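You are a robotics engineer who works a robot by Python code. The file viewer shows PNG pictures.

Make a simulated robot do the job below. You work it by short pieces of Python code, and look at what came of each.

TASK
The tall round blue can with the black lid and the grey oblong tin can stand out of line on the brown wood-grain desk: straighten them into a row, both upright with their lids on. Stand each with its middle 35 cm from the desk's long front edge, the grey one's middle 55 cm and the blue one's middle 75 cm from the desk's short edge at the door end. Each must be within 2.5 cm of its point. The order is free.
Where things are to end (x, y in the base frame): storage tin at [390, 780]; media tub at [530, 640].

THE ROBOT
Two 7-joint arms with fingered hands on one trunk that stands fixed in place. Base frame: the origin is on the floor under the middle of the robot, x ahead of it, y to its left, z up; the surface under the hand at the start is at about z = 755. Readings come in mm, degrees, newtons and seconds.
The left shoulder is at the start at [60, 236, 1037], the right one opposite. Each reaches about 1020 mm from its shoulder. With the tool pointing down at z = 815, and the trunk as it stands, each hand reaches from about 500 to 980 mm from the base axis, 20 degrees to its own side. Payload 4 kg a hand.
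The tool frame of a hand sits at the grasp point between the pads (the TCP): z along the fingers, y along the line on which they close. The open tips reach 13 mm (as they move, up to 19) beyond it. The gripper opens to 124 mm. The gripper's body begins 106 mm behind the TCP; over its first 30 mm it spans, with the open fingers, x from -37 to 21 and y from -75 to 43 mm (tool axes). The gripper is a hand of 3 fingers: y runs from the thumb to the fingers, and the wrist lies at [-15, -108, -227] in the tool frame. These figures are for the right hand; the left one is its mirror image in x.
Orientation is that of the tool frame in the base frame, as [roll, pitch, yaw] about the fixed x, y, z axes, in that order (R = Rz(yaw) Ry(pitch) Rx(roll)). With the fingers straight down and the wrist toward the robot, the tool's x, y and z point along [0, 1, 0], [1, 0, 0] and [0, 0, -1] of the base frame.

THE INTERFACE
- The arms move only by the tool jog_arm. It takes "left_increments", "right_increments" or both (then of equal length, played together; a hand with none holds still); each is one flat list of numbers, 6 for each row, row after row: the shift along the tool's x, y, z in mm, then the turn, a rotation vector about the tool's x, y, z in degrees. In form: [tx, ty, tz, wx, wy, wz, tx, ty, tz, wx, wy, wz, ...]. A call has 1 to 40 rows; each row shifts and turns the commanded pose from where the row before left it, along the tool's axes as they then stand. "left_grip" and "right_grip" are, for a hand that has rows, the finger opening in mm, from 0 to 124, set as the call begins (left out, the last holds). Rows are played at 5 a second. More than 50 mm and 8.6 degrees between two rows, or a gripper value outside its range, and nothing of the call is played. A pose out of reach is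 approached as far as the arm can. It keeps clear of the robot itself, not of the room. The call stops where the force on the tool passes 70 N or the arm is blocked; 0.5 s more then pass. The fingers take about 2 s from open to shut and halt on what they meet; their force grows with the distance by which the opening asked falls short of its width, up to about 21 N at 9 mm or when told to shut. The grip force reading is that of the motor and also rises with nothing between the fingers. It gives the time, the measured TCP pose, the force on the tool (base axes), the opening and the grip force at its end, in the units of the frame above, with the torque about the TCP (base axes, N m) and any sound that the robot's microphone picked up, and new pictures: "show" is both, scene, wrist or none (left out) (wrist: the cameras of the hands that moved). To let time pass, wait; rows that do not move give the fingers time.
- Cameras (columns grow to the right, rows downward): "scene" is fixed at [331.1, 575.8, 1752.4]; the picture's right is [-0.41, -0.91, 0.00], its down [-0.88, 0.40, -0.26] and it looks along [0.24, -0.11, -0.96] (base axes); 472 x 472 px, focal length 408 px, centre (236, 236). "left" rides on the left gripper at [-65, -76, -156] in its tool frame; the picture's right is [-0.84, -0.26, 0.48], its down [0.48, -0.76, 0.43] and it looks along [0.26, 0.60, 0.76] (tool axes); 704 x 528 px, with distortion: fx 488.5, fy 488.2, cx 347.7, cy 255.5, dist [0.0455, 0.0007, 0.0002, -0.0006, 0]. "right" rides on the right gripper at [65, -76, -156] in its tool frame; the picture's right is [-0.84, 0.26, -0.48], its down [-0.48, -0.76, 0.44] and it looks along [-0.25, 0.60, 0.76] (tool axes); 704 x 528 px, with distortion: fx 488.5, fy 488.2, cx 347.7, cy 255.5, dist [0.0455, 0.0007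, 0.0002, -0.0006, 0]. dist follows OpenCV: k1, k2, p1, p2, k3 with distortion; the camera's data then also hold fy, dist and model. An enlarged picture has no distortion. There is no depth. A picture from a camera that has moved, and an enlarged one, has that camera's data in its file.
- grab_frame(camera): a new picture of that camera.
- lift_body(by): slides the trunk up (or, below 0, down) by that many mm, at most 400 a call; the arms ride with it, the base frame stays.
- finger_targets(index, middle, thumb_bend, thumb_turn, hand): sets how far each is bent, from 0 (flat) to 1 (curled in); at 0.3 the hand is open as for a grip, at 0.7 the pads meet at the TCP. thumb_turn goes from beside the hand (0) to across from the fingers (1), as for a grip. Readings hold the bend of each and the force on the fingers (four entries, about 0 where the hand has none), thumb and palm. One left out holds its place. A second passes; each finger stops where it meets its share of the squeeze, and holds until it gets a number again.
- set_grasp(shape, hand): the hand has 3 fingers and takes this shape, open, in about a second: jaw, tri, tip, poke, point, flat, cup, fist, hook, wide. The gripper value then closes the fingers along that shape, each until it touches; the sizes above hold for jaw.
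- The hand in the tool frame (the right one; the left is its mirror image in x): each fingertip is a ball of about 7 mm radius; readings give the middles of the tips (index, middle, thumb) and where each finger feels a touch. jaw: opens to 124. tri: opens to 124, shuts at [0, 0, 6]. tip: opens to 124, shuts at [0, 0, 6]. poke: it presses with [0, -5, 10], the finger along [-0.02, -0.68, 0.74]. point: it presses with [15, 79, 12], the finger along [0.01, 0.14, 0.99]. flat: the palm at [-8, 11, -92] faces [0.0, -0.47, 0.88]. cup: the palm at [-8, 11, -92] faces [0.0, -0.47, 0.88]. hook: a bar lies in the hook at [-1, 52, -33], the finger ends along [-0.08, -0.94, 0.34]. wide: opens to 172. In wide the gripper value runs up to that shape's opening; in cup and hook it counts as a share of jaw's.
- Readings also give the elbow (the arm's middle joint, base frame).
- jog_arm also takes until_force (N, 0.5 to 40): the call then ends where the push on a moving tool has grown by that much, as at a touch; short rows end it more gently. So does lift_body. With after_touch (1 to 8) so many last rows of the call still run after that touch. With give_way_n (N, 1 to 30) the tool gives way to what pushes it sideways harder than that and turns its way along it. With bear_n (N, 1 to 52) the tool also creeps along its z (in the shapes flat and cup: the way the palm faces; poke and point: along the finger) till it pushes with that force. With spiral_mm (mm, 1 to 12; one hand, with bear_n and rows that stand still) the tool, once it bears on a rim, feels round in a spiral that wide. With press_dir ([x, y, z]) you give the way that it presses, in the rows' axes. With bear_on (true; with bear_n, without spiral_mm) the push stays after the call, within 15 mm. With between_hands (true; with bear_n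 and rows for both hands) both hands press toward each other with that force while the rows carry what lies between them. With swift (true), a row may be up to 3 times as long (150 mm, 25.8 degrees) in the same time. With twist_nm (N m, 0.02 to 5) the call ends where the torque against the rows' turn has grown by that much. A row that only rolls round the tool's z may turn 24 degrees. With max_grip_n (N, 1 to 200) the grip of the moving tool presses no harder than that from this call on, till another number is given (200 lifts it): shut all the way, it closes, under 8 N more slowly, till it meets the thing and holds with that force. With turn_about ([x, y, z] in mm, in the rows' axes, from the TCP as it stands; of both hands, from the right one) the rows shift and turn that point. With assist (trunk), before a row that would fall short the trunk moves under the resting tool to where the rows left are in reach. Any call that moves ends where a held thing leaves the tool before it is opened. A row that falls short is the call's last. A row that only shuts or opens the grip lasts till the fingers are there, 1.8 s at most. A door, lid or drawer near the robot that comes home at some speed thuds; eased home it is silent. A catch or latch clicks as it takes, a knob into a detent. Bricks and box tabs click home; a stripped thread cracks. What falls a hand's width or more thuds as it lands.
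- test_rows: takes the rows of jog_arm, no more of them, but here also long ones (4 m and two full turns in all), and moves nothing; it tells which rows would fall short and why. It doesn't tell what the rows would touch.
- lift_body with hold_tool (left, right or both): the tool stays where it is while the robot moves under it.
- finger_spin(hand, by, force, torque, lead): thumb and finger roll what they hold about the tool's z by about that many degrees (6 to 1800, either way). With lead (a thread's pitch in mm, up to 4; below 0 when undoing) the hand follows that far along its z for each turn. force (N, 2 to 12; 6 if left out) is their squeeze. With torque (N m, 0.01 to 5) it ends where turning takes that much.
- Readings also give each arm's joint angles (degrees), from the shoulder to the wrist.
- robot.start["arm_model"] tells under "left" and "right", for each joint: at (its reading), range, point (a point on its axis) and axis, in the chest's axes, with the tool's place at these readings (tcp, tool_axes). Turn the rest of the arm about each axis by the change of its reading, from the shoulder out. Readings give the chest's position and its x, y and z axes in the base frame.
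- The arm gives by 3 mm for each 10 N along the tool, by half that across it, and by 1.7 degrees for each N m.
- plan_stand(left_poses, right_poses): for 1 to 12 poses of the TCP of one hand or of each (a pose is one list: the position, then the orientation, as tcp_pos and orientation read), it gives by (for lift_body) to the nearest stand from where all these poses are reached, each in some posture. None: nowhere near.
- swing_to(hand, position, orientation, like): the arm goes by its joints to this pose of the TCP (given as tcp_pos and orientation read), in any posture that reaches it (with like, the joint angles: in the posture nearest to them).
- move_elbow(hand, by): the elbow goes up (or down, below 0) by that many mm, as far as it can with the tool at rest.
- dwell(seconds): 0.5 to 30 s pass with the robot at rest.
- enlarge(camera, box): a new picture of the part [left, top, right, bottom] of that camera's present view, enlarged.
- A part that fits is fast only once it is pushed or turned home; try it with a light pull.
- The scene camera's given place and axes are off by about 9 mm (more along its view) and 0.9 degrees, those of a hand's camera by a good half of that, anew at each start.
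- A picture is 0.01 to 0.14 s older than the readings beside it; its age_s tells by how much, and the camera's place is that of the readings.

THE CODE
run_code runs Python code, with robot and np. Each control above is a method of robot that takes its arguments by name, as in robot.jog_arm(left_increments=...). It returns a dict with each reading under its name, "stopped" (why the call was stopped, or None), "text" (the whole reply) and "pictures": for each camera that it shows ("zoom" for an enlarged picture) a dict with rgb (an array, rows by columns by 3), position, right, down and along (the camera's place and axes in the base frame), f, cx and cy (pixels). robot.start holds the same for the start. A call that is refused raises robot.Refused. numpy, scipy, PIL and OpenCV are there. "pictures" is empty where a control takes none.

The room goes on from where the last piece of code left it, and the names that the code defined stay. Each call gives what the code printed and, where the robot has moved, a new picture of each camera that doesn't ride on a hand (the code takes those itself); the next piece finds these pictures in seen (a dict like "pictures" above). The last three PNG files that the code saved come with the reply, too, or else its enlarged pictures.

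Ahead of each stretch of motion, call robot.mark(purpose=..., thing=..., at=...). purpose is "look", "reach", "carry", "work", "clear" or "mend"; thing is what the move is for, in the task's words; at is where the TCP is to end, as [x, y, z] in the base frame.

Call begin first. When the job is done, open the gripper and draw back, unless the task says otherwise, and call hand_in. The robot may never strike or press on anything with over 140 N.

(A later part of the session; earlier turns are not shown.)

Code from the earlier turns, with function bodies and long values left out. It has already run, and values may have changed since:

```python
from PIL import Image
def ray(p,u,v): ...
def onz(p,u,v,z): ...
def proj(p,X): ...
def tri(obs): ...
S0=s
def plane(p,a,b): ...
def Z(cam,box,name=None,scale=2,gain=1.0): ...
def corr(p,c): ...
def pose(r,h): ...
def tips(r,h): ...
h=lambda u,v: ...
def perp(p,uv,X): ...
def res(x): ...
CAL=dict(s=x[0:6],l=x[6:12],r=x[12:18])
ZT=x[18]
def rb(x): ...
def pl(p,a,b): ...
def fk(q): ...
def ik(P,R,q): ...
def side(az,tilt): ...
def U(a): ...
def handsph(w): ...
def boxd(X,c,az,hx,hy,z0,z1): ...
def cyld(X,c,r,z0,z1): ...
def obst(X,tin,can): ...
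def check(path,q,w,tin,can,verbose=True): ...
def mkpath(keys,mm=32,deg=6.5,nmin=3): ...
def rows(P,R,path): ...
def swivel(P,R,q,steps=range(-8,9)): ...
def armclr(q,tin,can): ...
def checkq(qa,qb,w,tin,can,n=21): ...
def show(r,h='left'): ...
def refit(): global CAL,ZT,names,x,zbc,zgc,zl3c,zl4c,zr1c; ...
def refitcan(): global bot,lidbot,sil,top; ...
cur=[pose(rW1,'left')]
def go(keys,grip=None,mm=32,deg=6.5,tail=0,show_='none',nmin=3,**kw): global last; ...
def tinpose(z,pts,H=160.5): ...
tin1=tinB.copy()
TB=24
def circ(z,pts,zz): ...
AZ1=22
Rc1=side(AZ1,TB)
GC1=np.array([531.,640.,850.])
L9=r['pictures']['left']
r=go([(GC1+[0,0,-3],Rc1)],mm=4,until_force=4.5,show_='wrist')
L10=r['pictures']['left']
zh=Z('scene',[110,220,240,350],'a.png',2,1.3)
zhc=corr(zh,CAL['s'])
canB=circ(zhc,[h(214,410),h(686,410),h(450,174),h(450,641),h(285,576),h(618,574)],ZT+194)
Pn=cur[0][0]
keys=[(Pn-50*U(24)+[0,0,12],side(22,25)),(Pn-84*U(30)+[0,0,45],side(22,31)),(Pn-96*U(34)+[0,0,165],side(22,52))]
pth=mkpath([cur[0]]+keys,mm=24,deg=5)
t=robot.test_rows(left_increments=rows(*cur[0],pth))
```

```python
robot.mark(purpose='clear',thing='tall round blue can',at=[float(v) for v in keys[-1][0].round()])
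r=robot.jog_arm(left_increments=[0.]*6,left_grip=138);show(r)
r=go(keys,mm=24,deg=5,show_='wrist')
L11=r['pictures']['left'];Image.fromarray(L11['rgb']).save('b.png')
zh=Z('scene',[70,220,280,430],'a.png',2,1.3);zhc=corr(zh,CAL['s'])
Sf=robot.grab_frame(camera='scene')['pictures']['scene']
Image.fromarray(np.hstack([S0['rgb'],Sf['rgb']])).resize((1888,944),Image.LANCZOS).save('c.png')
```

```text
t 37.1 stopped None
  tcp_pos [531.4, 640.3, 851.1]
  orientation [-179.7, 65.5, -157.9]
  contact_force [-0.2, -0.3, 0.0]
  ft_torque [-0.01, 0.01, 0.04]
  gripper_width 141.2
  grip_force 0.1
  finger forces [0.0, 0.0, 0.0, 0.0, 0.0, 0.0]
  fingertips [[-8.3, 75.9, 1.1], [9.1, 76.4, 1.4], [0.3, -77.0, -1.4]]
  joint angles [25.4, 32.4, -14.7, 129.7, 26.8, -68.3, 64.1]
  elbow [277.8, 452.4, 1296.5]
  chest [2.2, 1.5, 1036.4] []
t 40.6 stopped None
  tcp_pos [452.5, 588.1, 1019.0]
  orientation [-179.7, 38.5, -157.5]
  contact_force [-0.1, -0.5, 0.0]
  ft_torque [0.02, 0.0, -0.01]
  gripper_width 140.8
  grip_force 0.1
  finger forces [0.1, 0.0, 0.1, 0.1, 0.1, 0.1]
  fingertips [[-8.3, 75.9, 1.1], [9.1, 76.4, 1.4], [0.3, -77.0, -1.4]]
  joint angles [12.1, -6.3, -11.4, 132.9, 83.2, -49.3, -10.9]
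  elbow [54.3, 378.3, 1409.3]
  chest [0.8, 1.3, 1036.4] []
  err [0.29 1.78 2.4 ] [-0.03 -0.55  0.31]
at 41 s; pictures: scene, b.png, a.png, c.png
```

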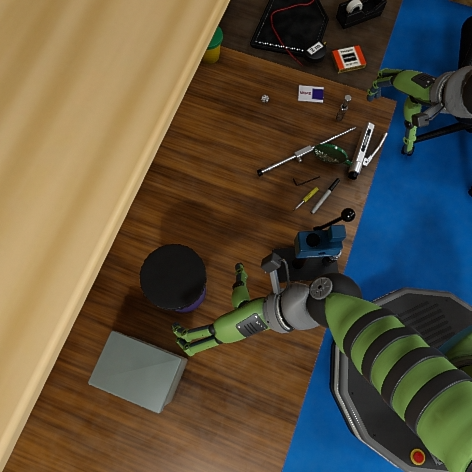

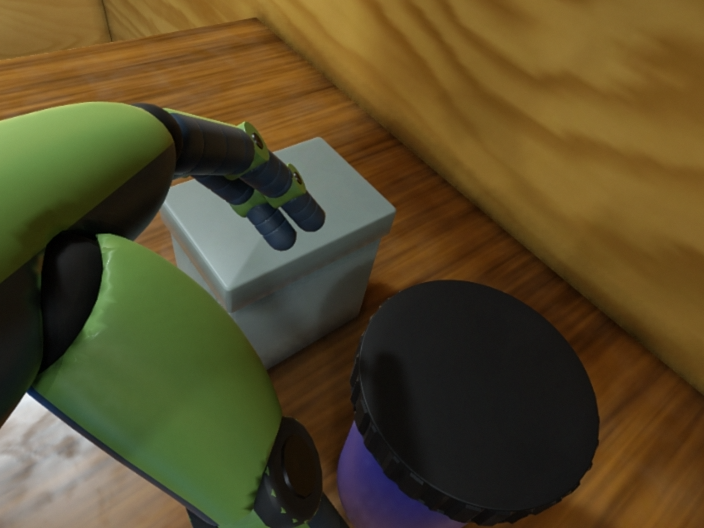

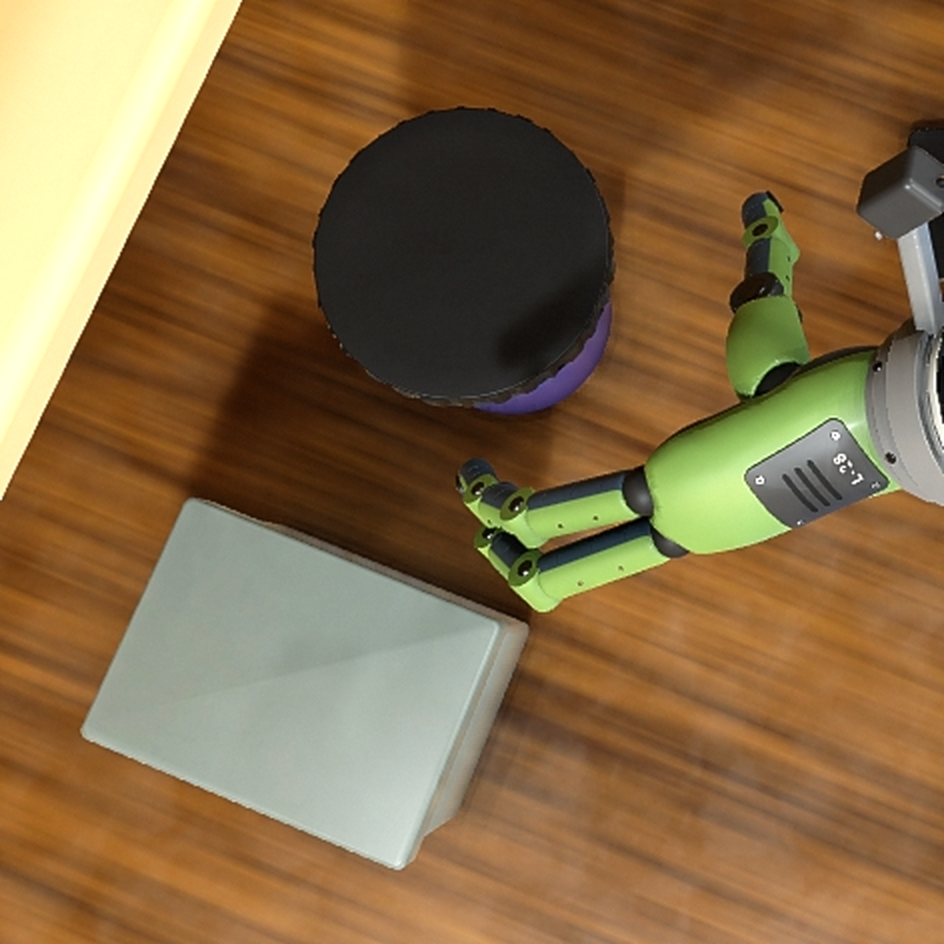

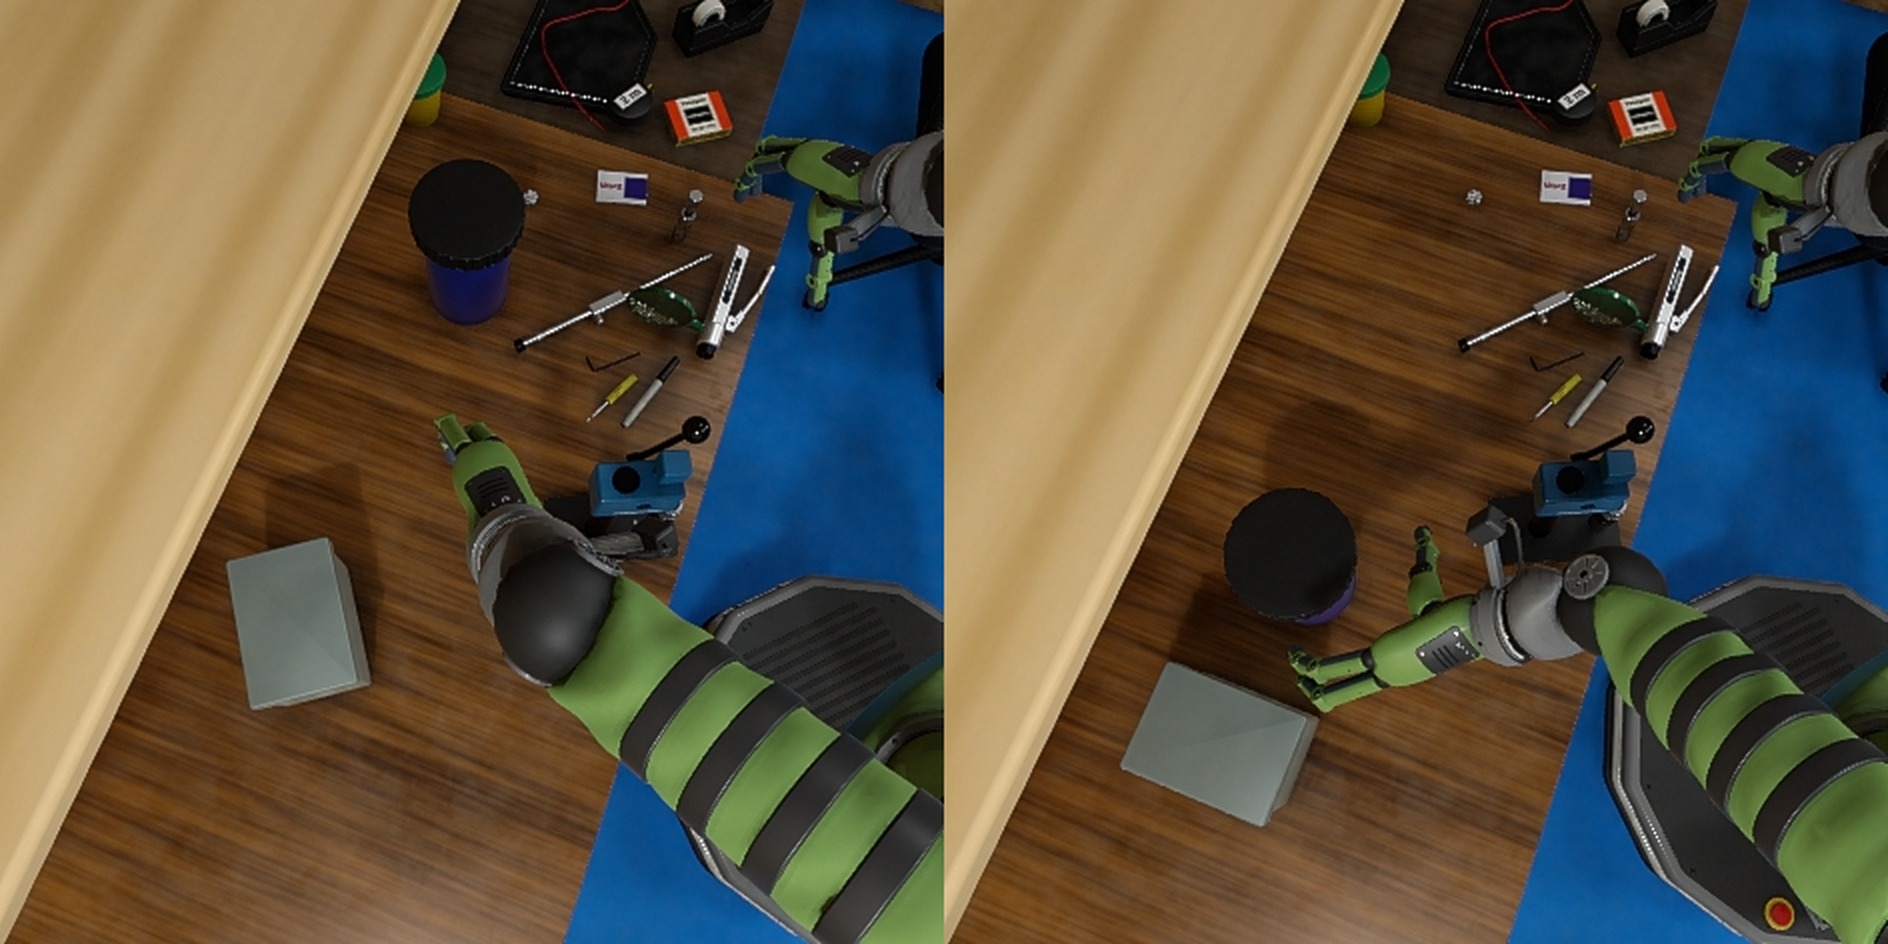

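```python
cF=circ(zhc,[h(314,254),h(607,254),h(461,109),h(461,398),h(357,356),h(565,356)],ZT+194)
tF,e=tinpose(zhc,[h(78,735),h(189,495),h(503,622),h(402,872)])
print(cF,tF,e)
L11c=corr(L11,CAL['l'])
a=onz(L11c,255,19,ZT);b=onz(L11c,0,59,ZT);print('short edge',a,b)
for n,c in (('tin',tF[:2]),('can',cF[:2])):
    print(n,'from front',(c.sum()-673.5)/2**.5,'from short edge',[(c-p[:2])@U(-45)[:2] for p in (a,b)])
print(circ(L11c,[(456,281),(598,420),(500,510),(360,360),(400,462)],ZT+195))
```

```text
[532.22 638.31  65.6 ] [394.67 778.36  44.96] [np.float64(153.6), np.float64(108.9), np.float64(153.2), np.float64(108.9)]
short edge [ 228.28 1396.36  754.61] [ -63.04 1115.93  754.61]
tin from front 353.2278411678069 from short edge [np.float64(554.643592102704), np.float64(562.35057031401)]
can from front 351.4543945521271 from short edge [np.float64(750.9370948848245), np.float64(758.6440730961307)]
[533.67 639.16  65.22]
at 41 s; pictures: none, as the robot has not moved
```

Request:
hand_in()

```text
Handed in.
```

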